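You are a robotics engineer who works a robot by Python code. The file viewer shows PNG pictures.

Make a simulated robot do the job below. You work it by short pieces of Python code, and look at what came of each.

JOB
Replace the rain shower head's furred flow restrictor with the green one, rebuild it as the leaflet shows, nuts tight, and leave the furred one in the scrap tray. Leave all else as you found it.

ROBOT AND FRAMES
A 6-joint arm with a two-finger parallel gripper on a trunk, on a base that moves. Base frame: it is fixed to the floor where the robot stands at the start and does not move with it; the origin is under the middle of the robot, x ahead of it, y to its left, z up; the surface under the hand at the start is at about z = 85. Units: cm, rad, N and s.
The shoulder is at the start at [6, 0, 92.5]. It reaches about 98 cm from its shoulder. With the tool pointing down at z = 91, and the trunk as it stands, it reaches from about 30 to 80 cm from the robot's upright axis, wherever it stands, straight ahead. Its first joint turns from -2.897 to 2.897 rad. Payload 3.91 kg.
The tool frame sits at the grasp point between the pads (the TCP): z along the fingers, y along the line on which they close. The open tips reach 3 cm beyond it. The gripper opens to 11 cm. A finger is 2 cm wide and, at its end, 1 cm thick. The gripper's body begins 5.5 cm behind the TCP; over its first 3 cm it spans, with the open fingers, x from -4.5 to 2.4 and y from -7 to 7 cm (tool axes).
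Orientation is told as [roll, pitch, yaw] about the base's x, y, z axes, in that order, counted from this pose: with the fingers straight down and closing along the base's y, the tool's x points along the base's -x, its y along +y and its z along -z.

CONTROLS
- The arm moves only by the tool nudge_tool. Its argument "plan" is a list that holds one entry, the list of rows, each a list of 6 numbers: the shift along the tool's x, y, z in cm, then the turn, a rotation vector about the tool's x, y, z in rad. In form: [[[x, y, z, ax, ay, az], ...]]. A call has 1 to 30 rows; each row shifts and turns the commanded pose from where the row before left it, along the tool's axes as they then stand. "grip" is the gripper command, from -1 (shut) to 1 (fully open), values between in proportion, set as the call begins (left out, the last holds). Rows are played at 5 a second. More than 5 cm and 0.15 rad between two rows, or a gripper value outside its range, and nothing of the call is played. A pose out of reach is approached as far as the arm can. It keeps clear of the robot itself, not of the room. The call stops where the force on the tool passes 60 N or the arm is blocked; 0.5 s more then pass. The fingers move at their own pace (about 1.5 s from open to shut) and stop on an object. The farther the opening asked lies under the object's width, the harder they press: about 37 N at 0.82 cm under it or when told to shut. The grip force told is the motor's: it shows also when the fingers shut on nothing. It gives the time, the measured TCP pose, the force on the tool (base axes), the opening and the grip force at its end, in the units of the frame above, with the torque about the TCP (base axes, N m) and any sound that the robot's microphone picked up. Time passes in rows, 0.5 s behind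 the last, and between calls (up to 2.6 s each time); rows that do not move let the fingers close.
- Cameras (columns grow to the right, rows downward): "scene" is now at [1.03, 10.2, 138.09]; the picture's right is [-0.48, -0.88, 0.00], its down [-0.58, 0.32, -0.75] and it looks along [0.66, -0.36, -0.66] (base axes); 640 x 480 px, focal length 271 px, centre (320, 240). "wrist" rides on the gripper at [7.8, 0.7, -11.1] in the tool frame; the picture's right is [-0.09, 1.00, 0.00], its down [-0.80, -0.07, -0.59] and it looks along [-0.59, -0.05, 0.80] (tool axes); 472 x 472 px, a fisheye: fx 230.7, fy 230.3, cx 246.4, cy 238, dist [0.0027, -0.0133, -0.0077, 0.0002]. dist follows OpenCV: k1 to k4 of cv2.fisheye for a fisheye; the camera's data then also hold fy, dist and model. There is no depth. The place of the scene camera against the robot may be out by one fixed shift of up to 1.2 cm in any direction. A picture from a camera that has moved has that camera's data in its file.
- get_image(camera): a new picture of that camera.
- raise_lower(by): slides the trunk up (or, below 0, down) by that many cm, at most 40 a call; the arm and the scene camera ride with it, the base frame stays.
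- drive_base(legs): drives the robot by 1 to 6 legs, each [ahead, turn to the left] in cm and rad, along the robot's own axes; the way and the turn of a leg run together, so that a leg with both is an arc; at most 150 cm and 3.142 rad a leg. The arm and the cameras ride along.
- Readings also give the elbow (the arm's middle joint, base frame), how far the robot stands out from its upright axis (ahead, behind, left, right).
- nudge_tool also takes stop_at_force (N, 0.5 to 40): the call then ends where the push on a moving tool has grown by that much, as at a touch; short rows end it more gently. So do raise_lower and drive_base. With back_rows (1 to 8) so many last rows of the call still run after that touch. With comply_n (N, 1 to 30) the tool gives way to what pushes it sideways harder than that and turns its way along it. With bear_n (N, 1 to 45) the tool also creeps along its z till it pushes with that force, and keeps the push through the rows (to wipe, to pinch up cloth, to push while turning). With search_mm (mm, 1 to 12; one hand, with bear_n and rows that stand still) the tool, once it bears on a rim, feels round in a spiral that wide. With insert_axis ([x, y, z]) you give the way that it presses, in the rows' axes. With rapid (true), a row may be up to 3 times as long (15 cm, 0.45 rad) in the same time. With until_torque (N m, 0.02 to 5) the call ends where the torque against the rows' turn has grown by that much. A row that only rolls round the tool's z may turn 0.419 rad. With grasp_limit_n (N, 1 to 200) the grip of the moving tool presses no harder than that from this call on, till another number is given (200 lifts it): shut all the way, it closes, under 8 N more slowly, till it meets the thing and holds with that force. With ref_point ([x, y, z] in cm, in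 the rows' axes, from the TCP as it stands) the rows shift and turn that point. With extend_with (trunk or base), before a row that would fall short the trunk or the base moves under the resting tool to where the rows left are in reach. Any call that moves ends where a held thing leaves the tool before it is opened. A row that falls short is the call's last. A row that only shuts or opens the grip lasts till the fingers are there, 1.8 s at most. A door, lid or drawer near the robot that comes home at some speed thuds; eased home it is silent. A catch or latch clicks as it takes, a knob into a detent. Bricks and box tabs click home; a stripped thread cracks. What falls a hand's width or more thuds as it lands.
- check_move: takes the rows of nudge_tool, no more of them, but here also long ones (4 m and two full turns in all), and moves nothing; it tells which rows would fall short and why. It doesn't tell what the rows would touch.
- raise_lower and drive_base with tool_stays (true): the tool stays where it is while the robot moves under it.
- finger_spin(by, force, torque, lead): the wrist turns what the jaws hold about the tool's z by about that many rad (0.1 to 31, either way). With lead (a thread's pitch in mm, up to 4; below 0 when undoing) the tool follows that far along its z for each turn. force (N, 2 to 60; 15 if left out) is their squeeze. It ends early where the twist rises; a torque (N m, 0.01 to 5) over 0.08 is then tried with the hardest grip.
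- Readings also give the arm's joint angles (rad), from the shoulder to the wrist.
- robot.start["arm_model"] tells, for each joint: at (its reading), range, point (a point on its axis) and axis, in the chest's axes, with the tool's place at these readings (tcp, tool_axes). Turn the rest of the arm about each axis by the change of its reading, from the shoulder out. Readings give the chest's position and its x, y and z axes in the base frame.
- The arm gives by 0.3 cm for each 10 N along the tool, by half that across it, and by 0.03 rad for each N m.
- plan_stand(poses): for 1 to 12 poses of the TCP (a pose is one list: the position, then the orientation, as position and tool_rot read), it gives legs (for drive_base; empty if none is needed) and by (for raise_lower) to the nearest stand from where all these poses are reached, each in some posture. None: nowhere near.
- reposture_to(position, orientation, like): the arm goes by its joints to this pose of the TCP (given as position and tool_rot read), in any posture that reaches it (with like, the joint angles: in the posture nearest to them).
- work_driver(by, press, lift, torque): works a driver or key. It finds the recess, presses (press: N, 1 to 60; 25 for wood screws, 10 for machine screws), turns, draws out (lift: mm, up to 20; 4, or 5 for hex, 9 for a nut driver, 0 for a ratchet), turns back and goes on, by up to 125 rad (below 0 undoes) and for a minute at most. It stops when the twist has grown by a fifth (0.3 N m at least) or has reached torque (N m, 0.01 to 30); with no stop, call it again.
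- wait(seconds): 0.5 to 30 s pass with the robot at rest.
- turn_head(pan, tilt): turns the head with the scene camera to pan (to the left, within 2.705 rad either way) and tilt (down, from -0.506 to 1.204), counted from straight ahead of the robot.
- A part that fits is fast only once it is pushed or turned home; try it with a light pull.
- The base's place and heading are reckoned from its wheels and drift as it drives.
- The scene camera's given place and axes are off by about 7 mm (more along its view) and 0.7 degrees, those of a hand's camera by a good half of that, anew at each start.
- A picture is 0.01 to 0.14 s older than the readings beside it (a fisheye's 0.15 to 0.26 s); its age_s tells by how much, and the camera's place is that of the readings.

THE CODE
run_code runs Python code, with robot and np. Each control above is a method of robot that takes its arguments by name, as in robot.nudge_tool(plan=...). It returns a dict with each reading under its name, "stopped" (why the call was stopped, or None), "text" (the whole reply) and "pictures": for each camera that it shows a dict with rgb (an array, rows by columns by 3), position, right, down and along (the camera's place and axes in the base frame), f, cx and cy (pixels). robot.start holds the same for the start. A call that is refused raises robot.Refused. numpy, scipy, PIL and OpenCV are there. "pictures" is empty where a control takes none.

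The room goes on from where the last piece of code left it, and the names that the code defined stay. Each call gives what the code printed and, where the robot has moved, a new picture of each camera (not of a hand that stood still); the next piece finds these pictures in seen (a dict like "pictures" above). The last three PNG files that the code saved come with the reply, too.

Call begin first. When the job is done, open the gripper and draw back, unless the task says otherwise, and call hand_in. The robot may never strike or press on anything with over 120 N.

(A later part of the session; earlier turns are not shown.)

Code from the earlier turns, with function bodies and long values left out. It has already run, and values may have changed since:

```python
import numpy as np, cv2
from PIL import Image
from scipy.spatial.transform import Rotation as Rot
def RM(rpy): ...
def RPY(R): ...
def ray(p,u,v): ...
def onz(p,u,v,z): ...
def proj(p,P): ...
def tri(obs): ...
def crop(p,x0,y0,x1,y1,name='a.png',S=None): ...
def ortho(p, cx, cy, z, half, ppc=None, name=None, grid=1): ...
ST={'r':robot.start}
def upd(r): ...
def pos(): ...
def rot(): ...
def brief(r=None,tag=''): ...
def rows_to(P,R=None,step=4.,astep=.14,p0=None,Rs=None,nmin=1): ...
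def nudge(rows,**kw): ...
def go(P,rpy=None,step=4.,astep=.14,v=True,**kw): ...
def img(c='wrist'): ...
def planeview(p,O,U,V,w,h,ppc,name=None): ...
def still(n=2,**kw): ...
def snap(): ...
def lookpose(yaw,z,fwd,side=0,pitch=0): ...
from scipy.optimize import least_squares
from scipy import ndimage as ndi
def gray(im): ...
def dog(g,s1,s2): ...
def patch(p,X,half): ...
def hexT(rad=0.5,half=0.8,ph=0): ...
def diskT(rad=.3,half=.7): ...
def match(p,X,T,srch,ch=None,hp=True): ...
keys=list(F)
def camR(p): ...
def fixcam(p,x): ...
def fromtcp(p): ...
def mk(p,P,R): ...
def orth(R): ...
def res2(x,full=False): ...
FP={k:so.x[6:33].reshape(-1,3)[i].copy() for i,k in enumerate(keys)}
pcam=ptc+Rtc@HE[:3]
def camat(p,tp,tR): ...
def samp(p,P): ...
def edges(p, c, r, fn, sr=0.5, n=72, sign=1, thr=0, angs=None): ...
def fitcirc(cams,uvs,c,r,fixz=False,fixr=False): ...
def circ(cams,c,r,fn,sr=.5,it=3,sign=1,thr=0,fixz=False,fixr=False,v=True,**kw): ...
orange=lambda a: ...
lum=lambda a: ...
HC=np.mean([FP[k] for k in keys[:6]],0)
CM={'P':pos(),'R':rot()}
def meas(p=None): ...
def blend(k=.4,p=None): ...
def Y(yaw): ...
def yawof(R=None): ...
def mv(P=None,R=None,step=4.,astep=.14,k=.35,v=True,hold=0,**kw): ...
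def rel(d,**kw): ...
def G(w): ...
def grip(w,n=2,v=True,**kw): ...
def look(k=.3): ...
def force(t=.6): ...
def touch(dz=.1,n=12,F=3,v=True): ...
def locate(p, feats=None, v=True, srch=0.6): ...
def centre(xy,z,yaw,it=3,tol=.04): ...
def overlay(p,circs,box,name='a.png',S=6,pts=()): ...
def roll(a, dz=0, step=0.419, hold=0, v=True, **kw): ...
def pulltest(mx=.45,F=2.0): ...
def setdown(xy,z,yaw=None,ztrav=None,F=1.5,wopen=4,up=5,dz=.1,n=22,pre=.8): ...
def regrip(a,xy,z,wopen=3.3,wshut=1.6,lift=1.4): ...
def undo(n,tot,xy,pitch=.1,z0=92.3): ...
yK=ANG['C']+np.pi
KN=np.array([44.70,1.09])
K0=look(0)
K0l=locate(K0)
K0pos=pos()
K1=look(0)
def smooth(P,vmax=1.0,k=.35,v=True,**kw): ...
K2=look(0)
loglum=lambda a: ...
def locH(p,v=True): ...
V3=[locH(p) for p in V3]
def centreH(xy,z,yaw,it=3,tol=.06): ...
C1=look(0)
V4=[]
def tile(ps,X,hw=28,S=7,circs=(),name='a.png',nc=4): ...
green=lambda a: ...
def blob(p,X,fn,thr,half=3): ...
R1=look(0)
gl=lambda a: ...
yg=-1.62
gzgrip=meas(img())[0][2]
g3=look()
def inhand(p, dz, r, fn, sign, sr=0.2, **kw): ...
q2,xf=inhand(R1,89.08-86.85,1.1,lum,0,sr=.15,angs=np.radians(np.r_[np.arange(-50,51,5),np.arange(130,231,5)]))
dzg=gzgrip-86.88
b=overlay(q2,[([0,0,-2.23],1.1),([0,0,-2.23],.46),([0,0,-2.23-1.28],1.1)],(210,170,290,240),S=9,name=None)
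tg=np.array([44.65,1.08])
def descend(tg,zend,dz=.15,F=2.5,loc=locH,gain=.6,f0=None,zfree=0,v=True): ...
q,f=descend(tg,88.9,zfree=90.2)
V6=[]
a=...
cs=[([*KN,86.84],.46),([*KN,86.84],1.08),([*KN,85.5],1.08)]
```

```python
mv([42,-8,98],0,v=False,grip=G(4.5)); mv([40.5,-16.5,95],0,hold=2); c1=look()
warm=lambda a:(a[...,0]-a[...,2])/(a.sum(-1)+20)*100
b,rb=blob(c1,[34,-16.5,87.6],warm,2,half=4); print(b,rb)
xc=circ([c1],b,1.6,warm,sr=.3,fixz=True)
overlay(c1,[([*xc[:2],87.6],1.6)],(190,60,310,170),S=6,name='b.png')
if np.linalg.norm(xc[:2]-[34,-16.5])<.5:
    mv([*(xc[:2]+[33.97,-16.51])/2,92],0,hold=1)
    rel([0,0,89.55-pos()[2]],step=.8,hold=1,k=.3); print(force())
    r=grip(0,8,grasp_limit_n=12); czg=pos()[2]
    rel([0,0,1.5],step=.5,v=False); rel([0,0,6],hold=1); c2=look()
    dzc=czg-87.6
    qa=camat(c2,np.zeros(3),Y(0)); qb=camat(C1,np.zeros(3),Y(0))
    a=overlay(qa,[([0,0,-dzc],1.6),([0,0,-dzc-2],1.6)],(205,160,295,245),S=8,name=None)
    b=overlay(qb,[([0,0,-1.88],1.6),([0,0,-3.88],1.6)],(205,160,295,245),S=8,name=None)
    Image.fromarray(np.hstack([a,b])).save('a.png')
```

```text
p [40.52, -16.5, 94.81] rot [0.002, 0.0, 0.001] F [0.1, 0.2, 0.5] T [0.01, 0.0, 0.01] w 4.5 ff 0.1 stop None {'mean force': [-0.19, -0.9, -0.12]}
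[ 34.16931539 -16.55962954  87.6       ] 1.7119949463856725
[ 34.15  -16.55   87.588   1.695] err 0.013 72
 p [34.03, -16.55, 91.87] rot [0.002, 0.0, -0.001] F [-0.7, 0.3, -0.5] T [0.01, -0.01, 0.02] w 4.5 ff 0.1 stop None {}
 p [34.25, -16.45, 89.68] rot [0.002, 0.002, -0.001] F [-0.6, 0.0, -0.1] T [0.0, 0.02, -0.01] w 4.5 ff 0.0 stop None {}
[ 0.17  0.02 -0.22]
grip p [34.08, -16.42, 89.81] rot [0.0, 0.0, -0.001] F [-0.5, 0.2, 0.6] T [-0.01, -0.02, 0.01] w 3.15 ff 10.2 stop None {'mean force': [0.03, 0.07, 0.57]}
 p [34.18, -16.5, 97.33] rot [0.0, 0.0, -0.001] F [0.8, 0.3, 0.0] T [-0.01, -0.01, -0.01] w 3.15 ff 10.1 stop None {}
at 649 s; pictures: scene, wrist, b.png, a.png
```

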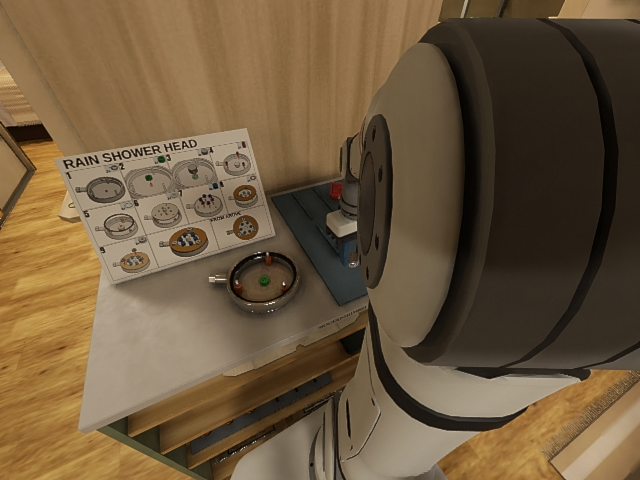

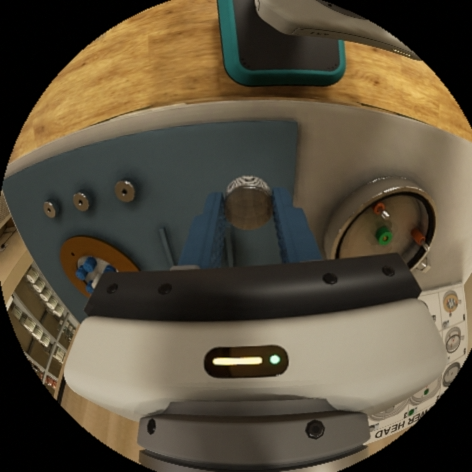

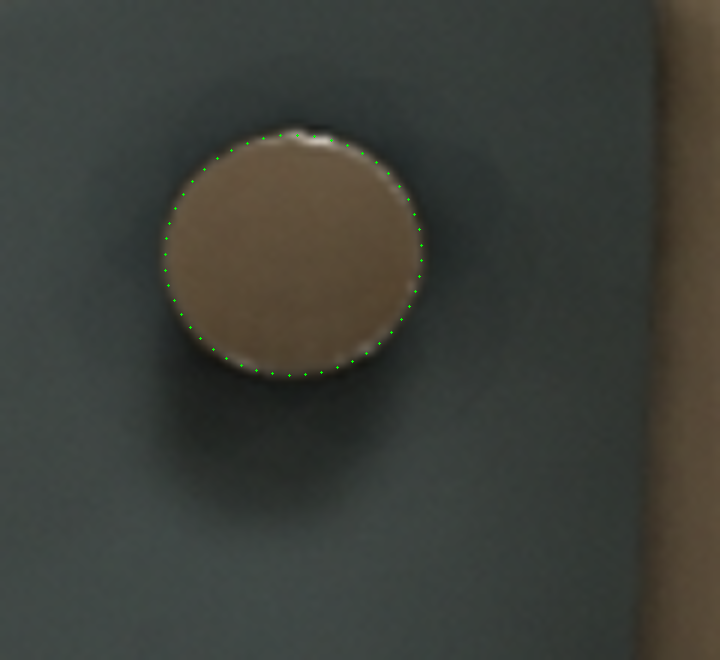

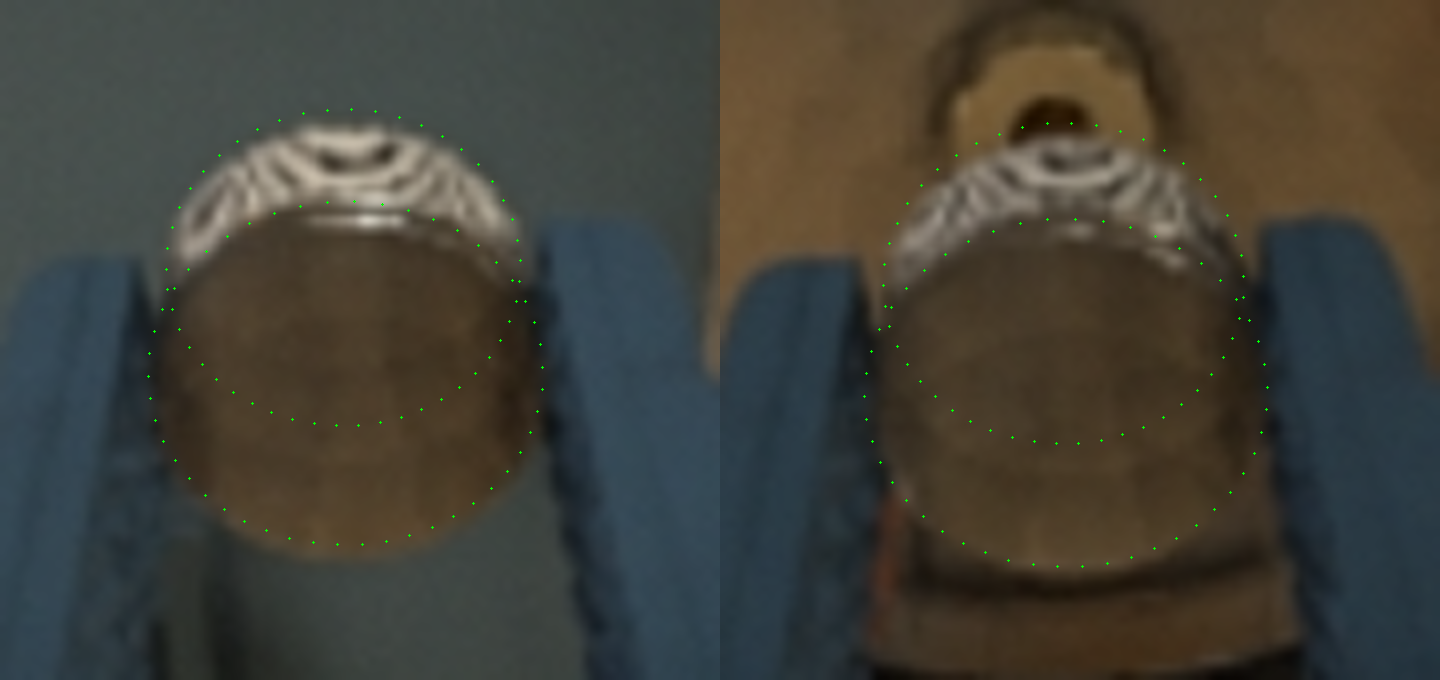

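```python
mv([*KN,97],0,v=False)
tg=np.array([44.68,1.11])
q=centreH(tg,91.6,0,it=4,tol=.05)
q,f=descend(tg,89.1,zfree=90.7,F=3)
crop(q,170,120,330,260,'a.png',S=6)
```

```text
locH d [ 0.149 -0.004 -0.134] tp [44.85  1.04 91.55]
locH d [ 0.01  -0.042 -0.036] tp [44.73  1.08 91.56]
locH d [ 0.193 -0.069  0.016] tp [44.69  1.1  91.53]
cm [44.49  1.17 91.48] tp [44.6   1.15 91.4 ] z 91.47 f [-0.2  0.6  0.3] [0.0, -0.02, -0.03]
cm [44.54  1.15 91.33] tp [44.66  1.13 91.23] z 91.23 f [-0.2  0.2  0.3] [-0.02, 0.02, 0.03]
cm [44.54  1.15 91.18] tp [44.68  1.14 91.08] z 91.07 f [0.  0.2 0.4] [0.01, 0.02, 0.02]
cm [44.54  1.15 91.03] tp [44.68  1.14 90.93] z 90.9 f [ 0.1 -0.2  0.4] [0.0, 0.03, 0.02]
cm [44.54  1.15 90.88] tp [44.7   1.14 90.81] z 90.82 f [0.  0.2 0.4] [0.02, 0.02, 0.0]
cm [44.54  1.15 90.73] tp [44.71  1.14 90.61] z 90.63 f [-0.2  0.1  0.2] [0.01, -0.01, 0.01]
cm [44.54  1.15 90.58] tp [44.72  1.14 90.48] z 90.43 f [0.2 0.  0.1] [0.01, 0.01, -0.03]
cm [44.54  1.15 90.43] tp [44.72  1.14 90.37] z 90.45 f [-0.2  0.3  0.3] [0.01, 0.01, 0.0]
cm [44.54  1.15 90.28] tp [44.73  1.14 90.2 ] z 90.26 f [0.1 0.3 0.4] [-0.01, 0.04, 0.03]
cm [44.54  1.15 90.13] tp [44.66  1.19 90.07] z 90.11 f [0.3 0.2 0.2] [-0.02, -0.02, 0.01]
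cm [44.54  1.15 89.98] tp [44.67  1.2  89.89] z 89.93 f [-0.1 -0.1  0. ] [-0.03, 0.0, 0.02]
cm [44.54  1.15 89.83] tp [44.66  1.15 89.71] z 89.68 f [ 0.1 -0.2 -0.5] [-0.01, 0.01, 0.0]
cm [44.54  1.15 89.68] tp [44.66  1.16 89.6 ] z 89.66 f [-0.2 -0.   0.1] [-0.04, -0.02, 0.01]
cm [44.54  1.15 89.53] tp [44.67  1.15 89.52] z 89.52 f [0.  0.2 1.7] [0.0, 0.01, -0.01]
cm [44.54  1.15 89.38] tp [44.67  1.15 89.52] z 89.52 f [-0.2  0.2  6.3] [0.01, 0.0, 0.0]
at 670 s; pictures: scene, wrist, a.png
```

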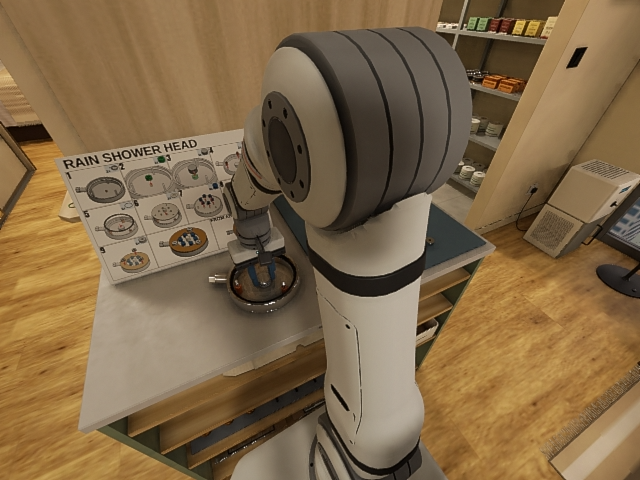

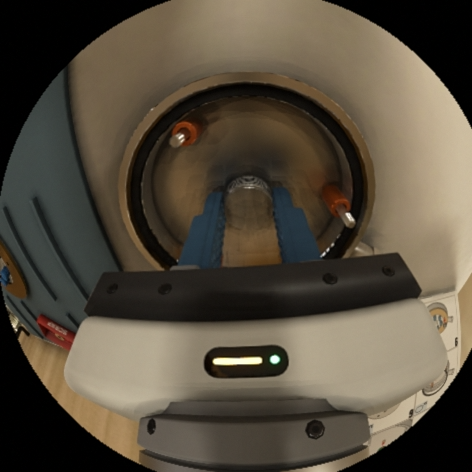

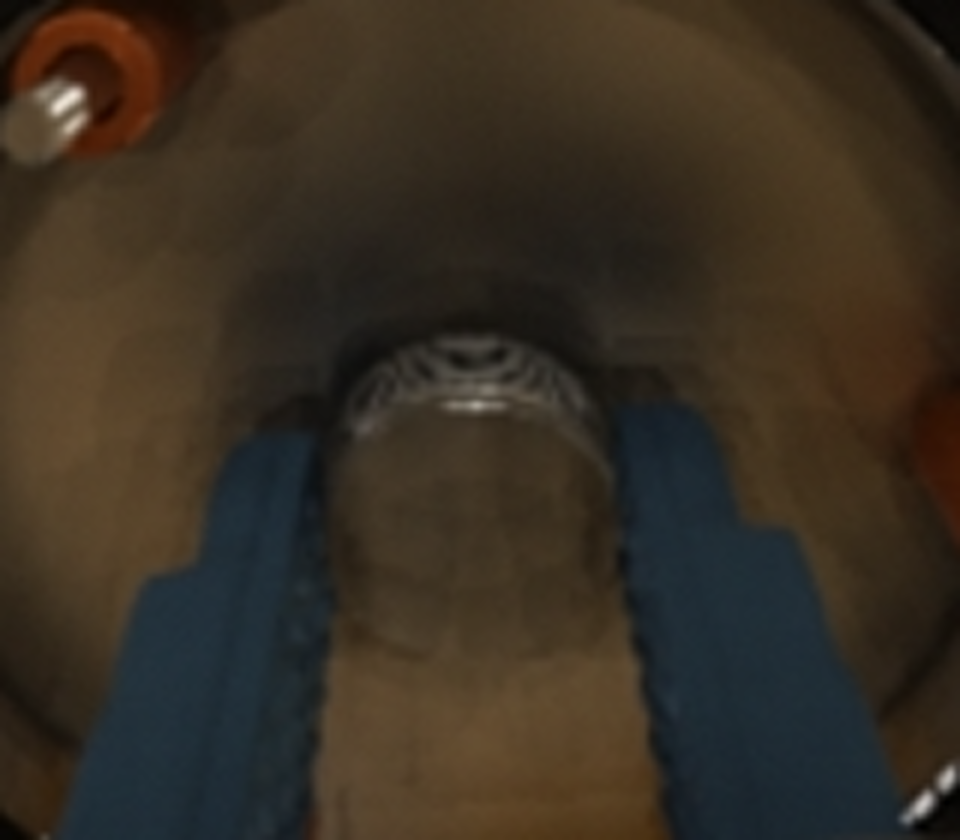

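```python
rel([0,0,.1],k=0,v=False)
grip(4.4,5); print(force()); rel([0,0,2.5],step=.7,k=0,v=False); rel([0,0,3.5],v=False,grasp_limit_n=200)
V7=[]
for i,a in enumerate([(0,97,6,0),(1.3,95,3,0),(0,96,2,0,-0.5)]):
    P,R=lookpose(*a); mv(P,R,v=False,hold=1,grip=1); V7.append(locH(look()))
x=circ(V7,[*HC[:2],87.5],1.6,lum,sr=.2,sign=0)
Image.fromarray(np.vstack([np.hstack([ortho(p,*HC[:2],87,9.5,ppc=28,grid=0) for p in ps]) for ps in (V7,[V3[0],V3[2],V3[5]])])).save('a.png')
```

```text
grip p [44.64, 1.2, 89.43] rot [-0.002, 0.0, -0.001] F [0.3, 0.8, -0.3] T [-0.03, 0.02, -0.01] w 4.42 ff 0.0 stop None {'mean force': [-0.03, -0.01, 0.46]}
[-0.28 -0.05  0.08]
locH d [-0.01  -0.026  0.053] tp [50.13  1.26 96.87]
locH d [ 0.13  -0.191  0.03 ] tp [44.92  3.91 95.1 ]
locH d [ 0.077 -0.144  0.018] tp [45.91  1.01 95.97]
[44.671  1.168 87.563  1.593] err 0.027 216
at 680 s; pictures: scene, wrist, a.png
```

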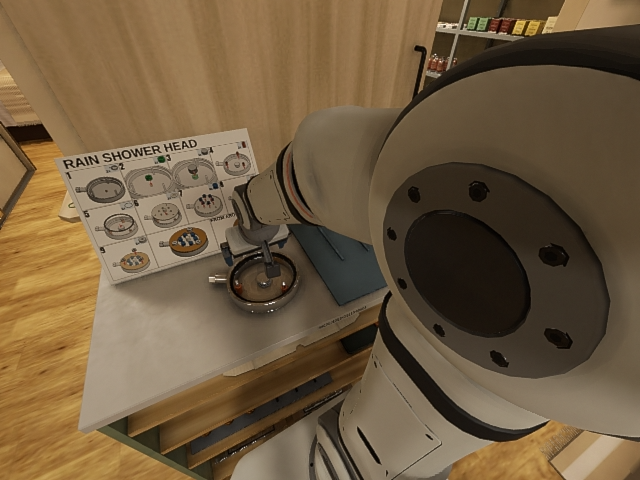

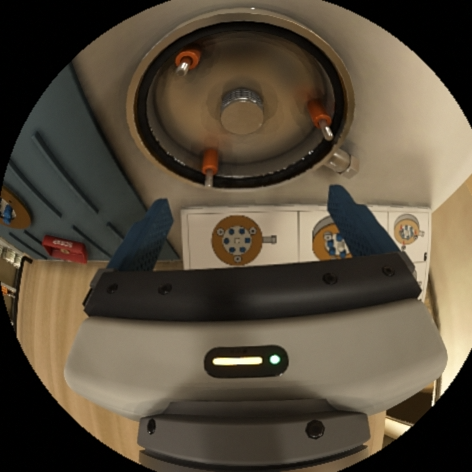

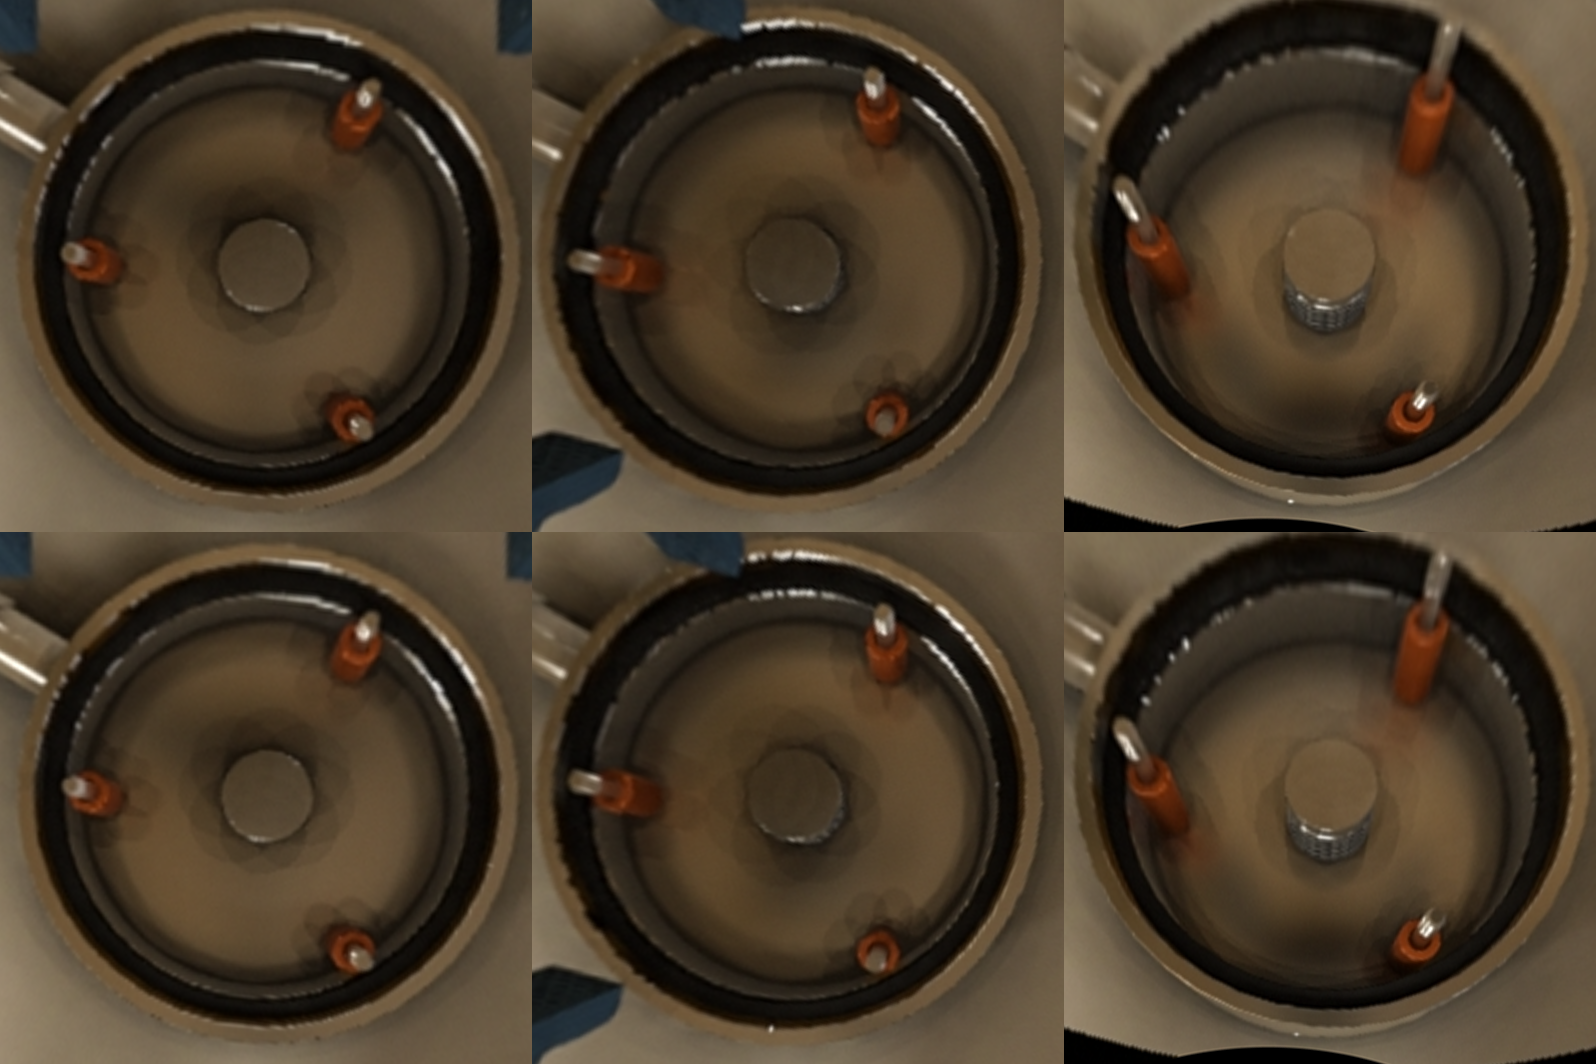

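```python
FP0={k:v.copy() for k,v in FP.items()}
def locstack(p,D,v=True,srch=.6):
    # rigid planar fit of the nozzle pattern seen in p -> centre, height, turn against the original seat
    ob=[]
    for k in keys[:6]:
        Yy,qq=match(p,FP0[k]+D,hexT(),srch,ch=2)
        if qq>.6: ob.append((FP0[k]-HC,proj(p,Yy)))
    X=np.array([o[0] for o in ob]); uv=np.array([o[1] for o in ob])
    f=lambda x:np.r_[(proj(p,Rot.from_euler('z',x[3]).apply(X)+x[:3])-uv).ravel()/.1,(x[2]-HC[2]-D[2])/.15]
    s_=least_squares(f,np.r_[HC+D,0],loss='soft_l1',f_scale=2)
    if v: print('stack',len(ob),s_.x.round(3),'res',np.abs(s_.fun[:-1]*.1).max().round(2),'rel to tcp',(s_.x[:3]-p['tp']).round(3),'rel yaw',(s_.x[3]-RPY(p['tR'])[2]).round(4))
    return s_.x
DK=np.array([49.03-44.73,-41.47-1.06,90.05-92.2])
print('ref'); k0=locstack(K0,np.zeros(3)); k1=locstack(K1,K1['tp']-K0['tp']); k2=locstack(K2,DK)
mv([46,-15,99],0.2,v=False)
SV=[]
cK=HC+DK
for k in 'CAB':
    d=(FP0[k]-HC)[:2]; hole=cK[:2]+d
    yaw={'C':yK,'A':-1.0,'B':0.3}[k]; off=Y(yaw)@pcam
    mv([*(hole-off[:2]),94.5],yaw,v=False,hold=2); p=look(); SV.append(p); x=locstack(p,DK)
ims=[]
for k,p in zip('CAB',SV):
    u,v=proj(p,np.r_[cK[:2]+(FP0[k]-HC)[:2],86.7]).astype(int); 
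    ims.append(cv2.resize(np.clip(p['rgb'][v-14:v+14,u-14:u+14]*2.,0,255).astype(np.uint8),None,fx=16,fy=16,interpolation=cv2.INTER_CUBIC))
Image.fromarray(np.hstack(ims)).save('a.png')
```

```text
ref
stack 4 [ 4.4667e+01  1.0520e+00  9.0073e+01 -1.0000e-03] res 0.06 rel to tcp [-0.067 -0.008 -2.135] rel yaw -0.5011
stack 4 [4.4613e+01 1.1980e+00 9.2421e+01 1.0000e-03] res 0.05 rel to tcp [-0.068 -0.01  -2.136] rel yaw -0.4985
stack 4 [ 4.8891e+01 -4.1459e+01  8.7893e+01  2.0000e-03] res 0.04 rel to tcp [-0.065 -0.009 -2.136] rel yaw -0.4966
stack 6 [ 4.8938e+01 -4.1428e+01  8.8167e+01  1.0000e-02] res 0.2 rel to tcp [-1.449 -0.094 -6.558] rel yaw -0.4915
stack 6 [ 4.8936e+01 -4.1458e+01  8.7977e+01  5.0000e-03] res 0.06 rel to tcp [-3.765  0.189 -6.548] rel yaw 1.0045
stack 5 [ 4.8909e+01 -4.1517e+01  8.7979e+01  9.0000e-03] res 0.1 rel to tcp [-12.478   1.472  -6.526] rel yaw -0.289
at 689 s; pictures: scene, wrist, a.png
```

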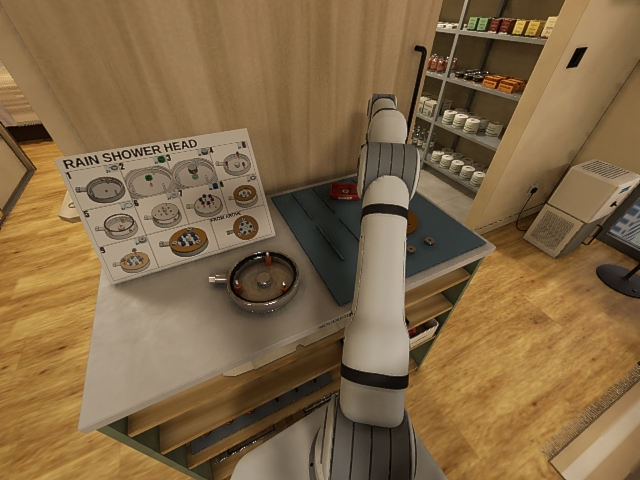

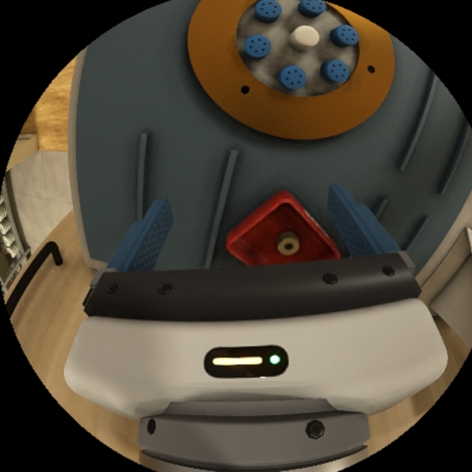

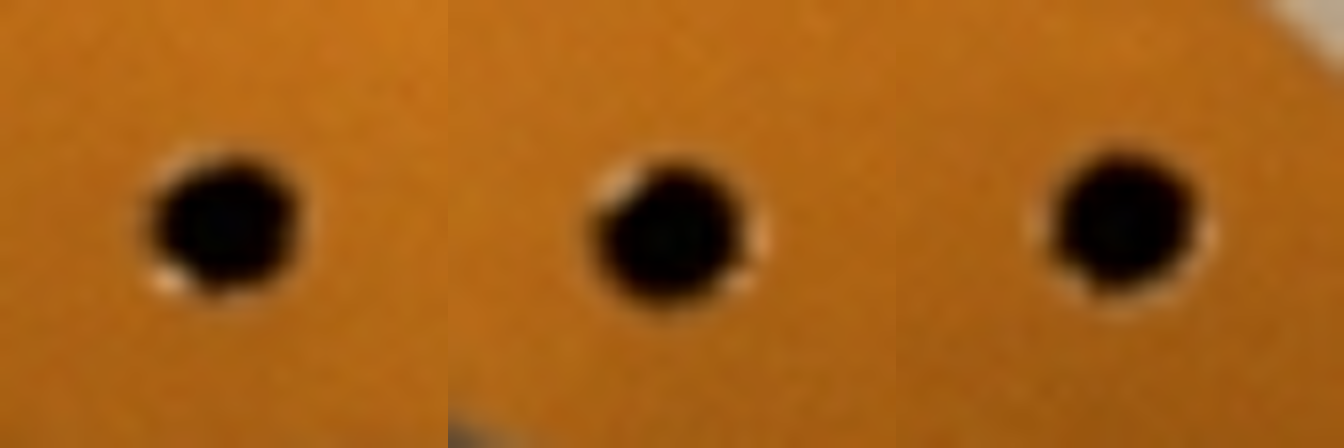

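```python
mv([49,-41.45,96],yK+.006,v=False,grip=G(2.6),hold=6)
mv([49,-41.45,92.3],yK+.006,hold=1)
for i in range(3):
    p=look(0); x=locstack(p,DK); e=x[:2]-p['tp'][:2]-[-.03,-.005]
    if np.abs(e).max()<.06: break
    rel([*e*.8,0],k=0,v=False,hold=1)
assert ST['r']['width']<2.75
rel([0,0,(x[2]-p['tp'][2])+2.1],k=0,step=.6,hold=1); print(force())
p=look(0); x=locstack(p,DK)
r=grip(0.6,4); print(force())
for i in range(4): rel([0,0,.2],k=0,v=False)
print(force())
smooth(CM['P']+[0,0,7.5],.8)
K4=look(); k4=locstack(K4,K4['tp']-K0['tp'])
Image.fromarray(np.hstack([cv2.resize(p['rgb'][60:270,120:380],None,fx=3,fy=3,interpolation=cv2.INTER_CUBIC) for p in (K1,K4)])).save('a.png')
```

```text
p [48.99, -41.33, 92.19] rot [0.0, -0.001, 0.507] F [0.8, -0.8, 0.0] T [-0.02, -0.05, -0.01] w 2.59 ff 0.1 stop None {}
stack 4 [ 4.8940e+01 -4.1420e+01  8.7951e+01  6.0000e-03] res 0.12 rel to tcp [-0.069 -0.009 -4.29 ] rel yaw -0.5013
 p [49.01, -41.5, 90.08] rot [0.0, -0.001, 0.507] F [-0.2, 0.2, -0.6] T [0.01, -0.05, 0.01] w 2.59 ff 0.0 stop None {}
[ 0.   -0.27 -0.11]
stack 3 [ 4.8957e+01 -4.1543e+01  8.7902e+01  3.0000e-03] res 0.02 rel to tcp [-0.084 -0.01  -2.146] rel yaw -0.5034
grip p [49.03, -41.51, 90.06] rot [0.0, -0.002, 0.508] F [1.1, 0.9, -0.3] T [0.07, 0.03, 0.06] w 1.68 ff 36.8 stop None {'mean force': [-0.27, 0.26, 0.01]}
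[-0.21  0.56  0.3 ]
[-0.04 -0.29 -7.52]
 p [49.08, -41.44, 98.45] rot [0.0, -0.003, 0.505] F [0.3, -0.1, -7.2] T [0.04, 0.01, -0.01] w 1.68 ff 36.9 stop None {}
stack 4 [ 4.8954e+01 -4.1553e+01  9.6334e+01  1.0000e-03] res 0.04 rel to tcp [-0.082 -0.019 -2.131] rel yaw -0.504
at 701 s; pictures: scene, wrist, a.png
```

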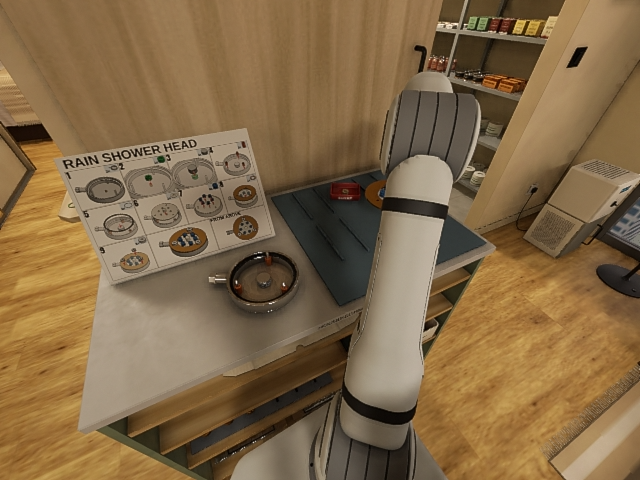

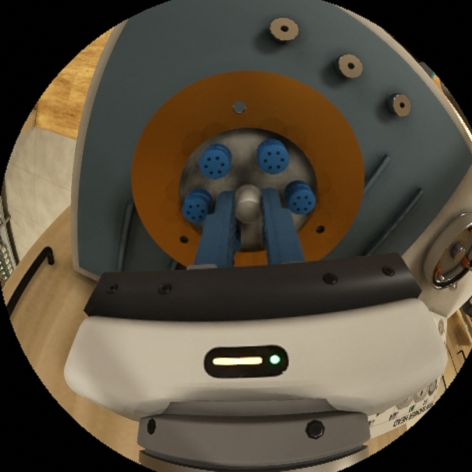

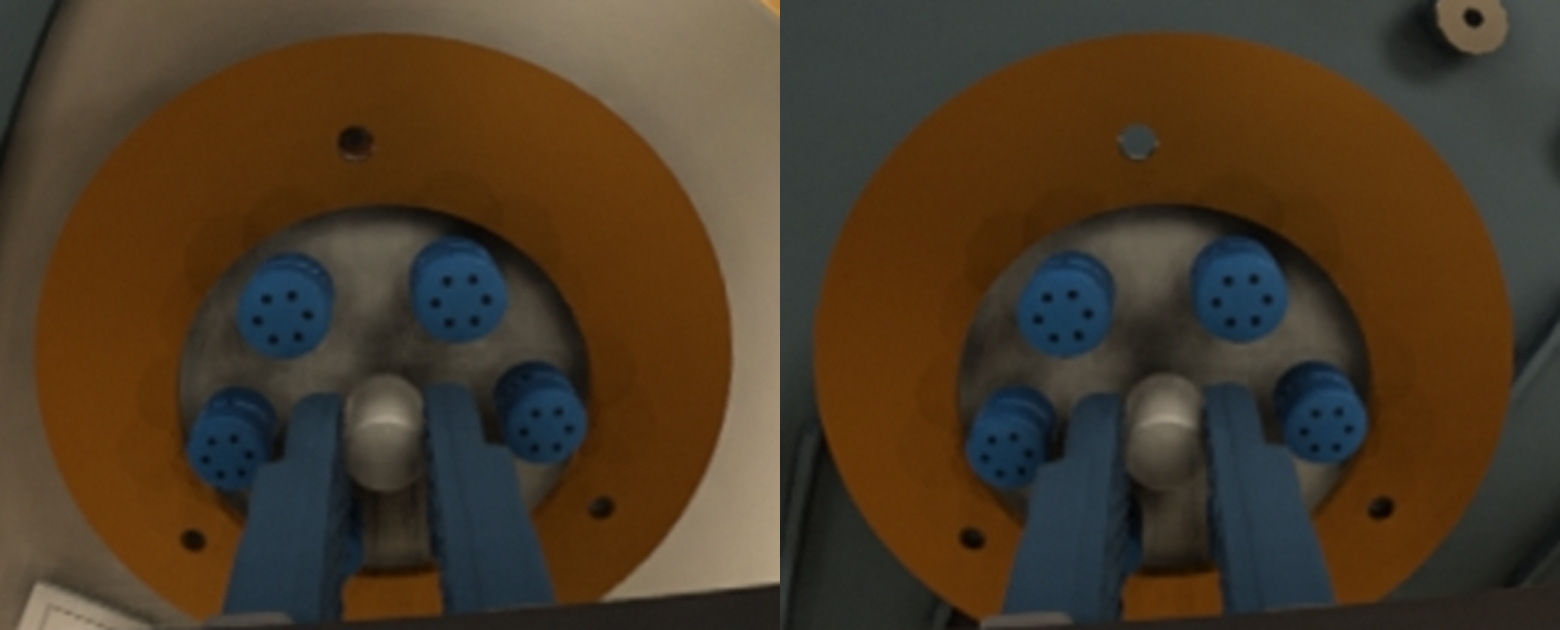

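```python
tgK=K0l['tp'][:2]+[.015,.01]; print(tgK,K0['tp'],K0pos)
smooth([*tgK,98.5],2.0)
mv(CM['P'],.504,v=False)
smooth([*tgK,94.45],.6); r=still(2); K5=look(.3); k5=locstack(K5,K5['tp']-K0['tp']); print(force(),K5['tp'],CM['P'])
def holeview(ps,name='a.png',g=3.):
    ims=[cv2.resize(np.clip(p['rgb'][107-13:107+13,238-13:238+13]*g,0,255).astype(np.uint8),None,fx=16,fy=16,interpolation=cv2.INTER_CUBIC) for p in ps]
    Image.fromarray(np.hstack(ims)).save(name)
holeview([K0,K1,K5])
def bgalign(p,ref,v=True):
    # planar shift of p's assumed pose against ref, from the mat's edge, ribs and the leaflet's foot
    xs,ys=np.meshgrid(np.arange(30,60,.1),np.arange(-29,-9.5,.1)); P=np.stack([xs,ys,0*xs+85.7],-1).reshape(-1,3)
    def ok(c):
        uv=proj(c,P); return (np.hypot(uv[:,0]-246,uv[:,1]-238)<238)&(uv[:,0]>4)&(uv[:,1]>4)&(uv[:,0]<122)&(uv[:,1]<255)|((uv[:,1]>4)&(uv[:,1]<70)&(uv[:,0]<200)&(np.hypot(uv[:,0]-246,uv[:,1]-238)<238))
    P=P[ok(p)&ok(ref)]
    def feat(c): return dog(np.log(gray(c['rgb'])+10),1,4)
    A,B=feat(ref),feat(p)
    S=lambda im,c,P:ndi.map_coordinates(im,proj(c,P)[:,::-1].T,order=1)
    a=S(A,ref,P); m=abs(a)>.03; P=P[m]; a=a[m]
    s_=least_squares(lambda x:S(B,p,P+[x[0],x[1],0])*x[2]-a,[0,0,1.],diff_step=None,x_scale=[.1,.1,.1],loss='soft_l1',f_scale=.03,jac='3-point')
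    d=-s_.x[:2]
    if v: print('bg',len(P),'tp',(p['tp'][:2]+d).round(3),'gain',s_.x[2].round(2))
    return p['tp'][:2]+d
for p in (K0,K1,K5): print(p['tp'].round(2)); bgalign(p,K0l)
```

```text
[44.78675624  1.11189272] [44.73418634  1.06070454 92.20795766] [44.67  1.02 92.25]
 p [44.82, 1.04, 98.39] rot [0.0, -0.003, 0.505] F [-0.3, -0.4, -6.6] T [0.03, -0.01, -0.01] w 1.68 ff 36.8 stop None {}
 p [44.93, 1.18, 94.29] rot [0.0, -0.002, 0.505] F [0.3, -0.6, -7.7] T [0.01, 0.0, 0.0] w 1.68 ff 36.9 stop None {}
stack 4 [4.4818e+01 1.1020e+00 9.2201e+01 2.0000e-03] res 0.04 rel to tcp [-0.081 -0.018 -2.132] rel yaw -0.5035
[-0.43  0.23 -7.51] [44.89844998  1.12039514 94.33322258] [44.85535908  1.13112973 94.37576677]
[44.73  1.06 92.21]
bg 11022 tp [44.77   1.136] gain 1.0
[44.68  1.21 94.56]
bg 10259 tp [44.804  1.197] gain 1.02
[44.9   1.12 94.33]
bg 10274 tp [44.881  1.17 ] gain 1.01
at 711 s; pictures: scene, wrist, a.png
```

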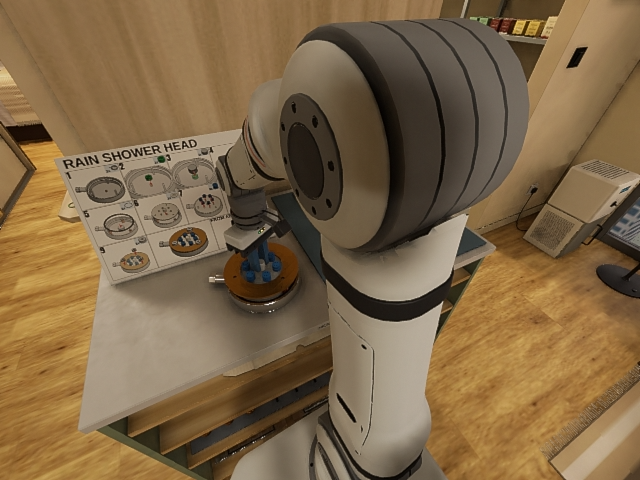

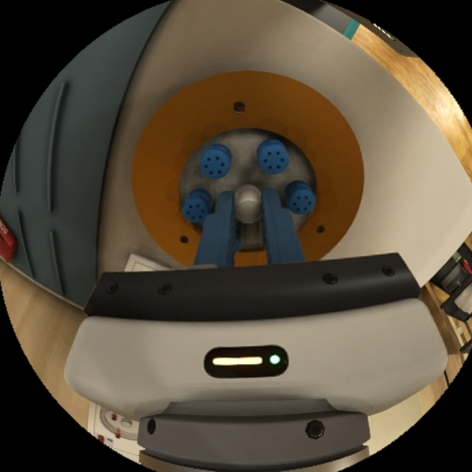

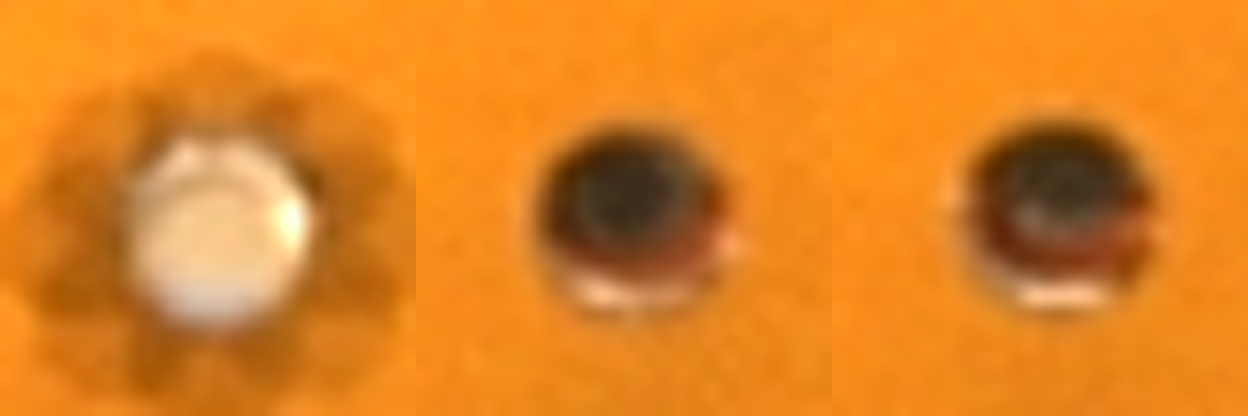

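```python
print('stud seen in K5',onz(K5,239.1,105.1,89.6)[:2]-K5['tp'][:2],' K1',onz(K1,238.0,106.0,89.6)[:2]-K1['tp'][:2],' K0',onz(K0,238.1,107.6,89.6)[:2]-K0['tp'][:2])
tgK=np.array([44.785,1.145])
f0=force(); hv=[]
e=np.array([-.1,-.03]); rel([*e,0],k=0,v=False,hold=1)
for i in range(24):
    p=look(0); t=bgalign(p,K0l,v=False); f=force()-f0; hv.append(p)
    print('cm',CM['P'].round(2),'tp',t.round(2),'z',pos()[2],'f',f.round(1),ST['r']['torque'])
    if f[2]>3 or pos()[2]<92.0: break
    e=(tgK-t)*.6 if pos()[2]>93.6 else np.zeros(2); e=np.where(abs(e)>.02,e,0)
    rel([*e,-.12],k=0,v=False)
holeview(hv[:1]+hv[3:4]+hv[-1:],'b.png',g=2)
crop(p,110,40,390,280,'a.png',S=4)
```

```text
stud seen in K5 [-5.51705721 -3.02813684]  K1 [-5.44529861 -3.03374034]  K0 [-5.53766734 -2.99929305]
cm [44.76  1.1  94.38] tp [44.81  1.22] z 94.43 f [ 0.1  0.1 -0.2] [0.0, 0.02, 0.02]
cm [44.76  1.06 94.26] tp [44.74  1.05] z 94.15 f [-0.  -0.  -0.1] [0.04, 0.01, 0.0]
cm [44.78  1.11 94.14] tp [44.82  1.02] z 94.16 f [-0.1 -0.1 -0.3] [-0.02, 0.01, -0.01]
cm [44.76  1.19 94.02] tp [44.78  1.11] z 94.14 f [ 0.1 -0.1  0.1] [0.01, 0.0, 0.03]
cm [44.76  1.21 93.9 ] tp [44.79  1.16] z 93.95 f [ 1.  -0.9  0.5] [-0.07, -0.05, -0.07]
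cm [44.76  1.21 93.78] tp [44.79  1.11] z 93.89 f [ 0.2 -0.3  0.3] [0.0, -0.01, 0.01]
cm [44.76  1.23 93.66] tp [44.84  1.23] z 93.82 f [ 1.4 -1.7  0.1] [-0.04, -0.08, -0.07]
cm [44.73  1.18 93.54] tp [44.86  1.08] z 93.5 f [ 0.   0.3 -0.4] [0.01, -0.01, -0.03]
cm [44.73  1.18 93.42] tp [44.78  1.11] z 93.38 f [-0.1 -0.1  0.2] [0.02, -0.03, 0.01]
cm [44.73  1.18 93.3 ] tp [44.85  1.23] z 93.32 f [ 0.9 -1.5  0.5] [-0.04, -0.05, -0.06]
cm [44.73  1.18 93.18] tp [44.84  1.18] z 93.23 f [ 1.5 -2.2  1.5] [-0.05, -0.1, -0.04]
cm [44.73  1.18 93.06] tp [44.72  1.22] z 93.21 f [ 1.4 -2.2  3.9] [0.09, -0.11, -0.06]
at 725 s; pictures: scene, wrist, b.png, a.png
```

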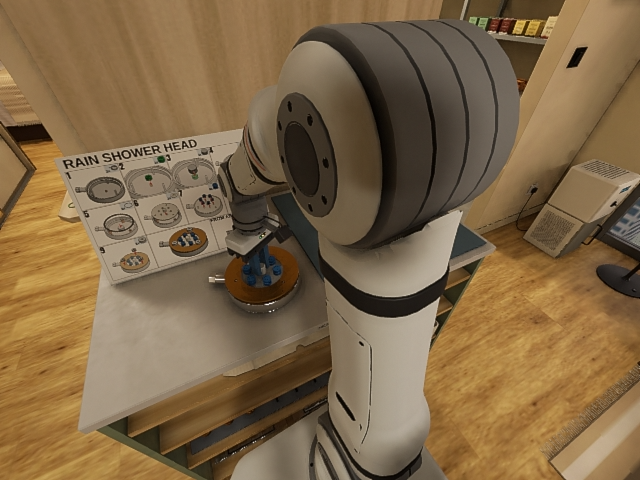

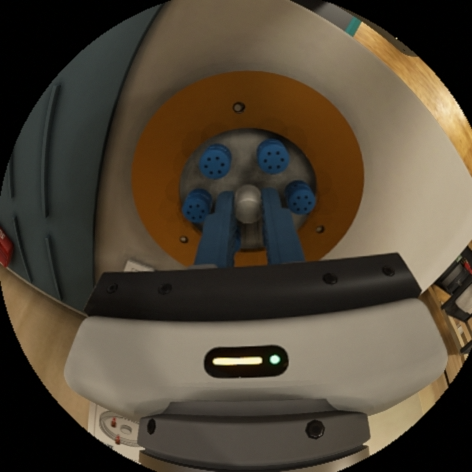

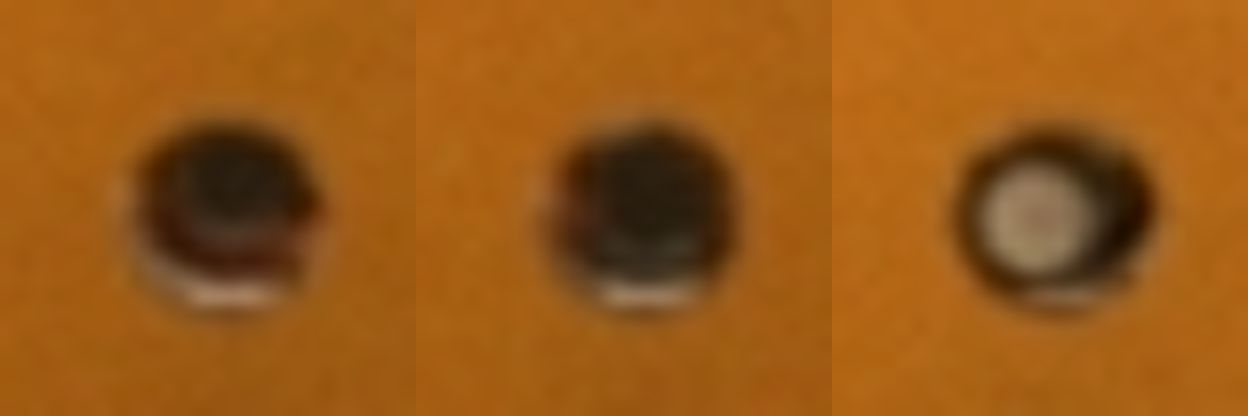

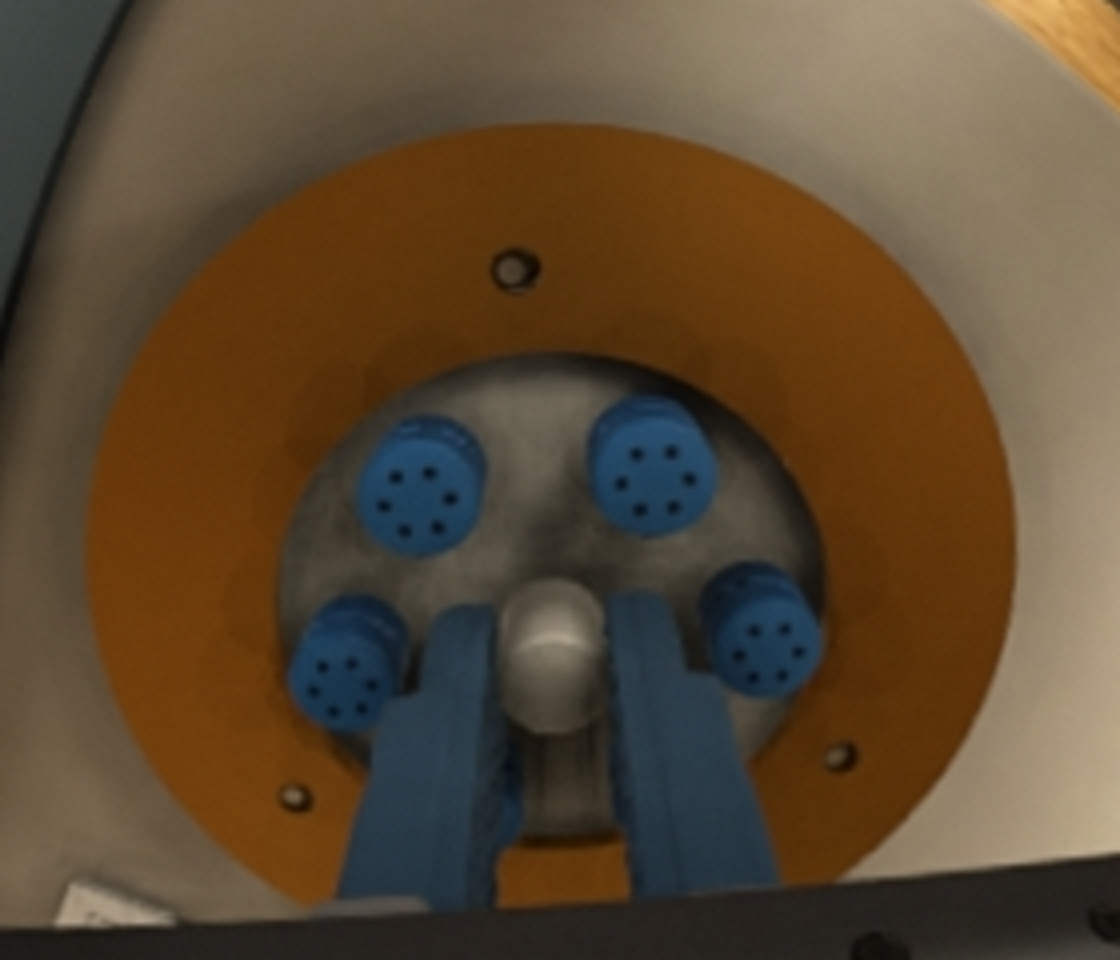

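```python
rel([.05,-.09,0],k=0,v=False,hold=1); 
for i in range(16):
    f=force()-f0
    print('cm',CM['P'].round(2),pos(),'f',f.round(1),ST['r']['torque'])
    if f[2]>11: break
    e=np.clip(f[:2]*.025,-.06,.06); e=np.where(abs(f[:2])>.7,e,0)
    rel([*e,-.12],k=0,v=False)
p=look(0); locstack(p,np.zeros(3))
Image.fromarray(np.hstack([cv2.resize(p_['rgb'][60:270,120:380],None,fx=3,fy=3,interpolation=cv2.INTER_CUBIC) for p_ in (K0,p)])).save('a.png')
```

```text
cm [44.78  1.09 93.06] [44.75  1.2  93.21] f [-0.4 -0.6  5.5] [0.08, -0.13, -0.01]
cm [44.78  1.09 92.94] [44.73  1.17 93.2 ] f [-0.3  2.1  7.1] [0.17, -0.17, 0.04]
cm [44.78  1.14 92.82] [44.73  1.17 93.19] f [-1.  -0.1 10.7] [0.15, -0.21, -0.02]
cm [44.76  1.14 92.7 ] [44.7   1.18 93.18] f [-1.9 -0.4 11.5] [0.14, -0.22, -0.04]
stack 4 [4.4559e+01 1.1270e+00 9.1059e+01 5.0000e-03] res 0.28 rel to tcp [-0.083 -0.021 -2.135] rel yaw -0.5
at 729 s; pictures: scene, wrist, a.png
```

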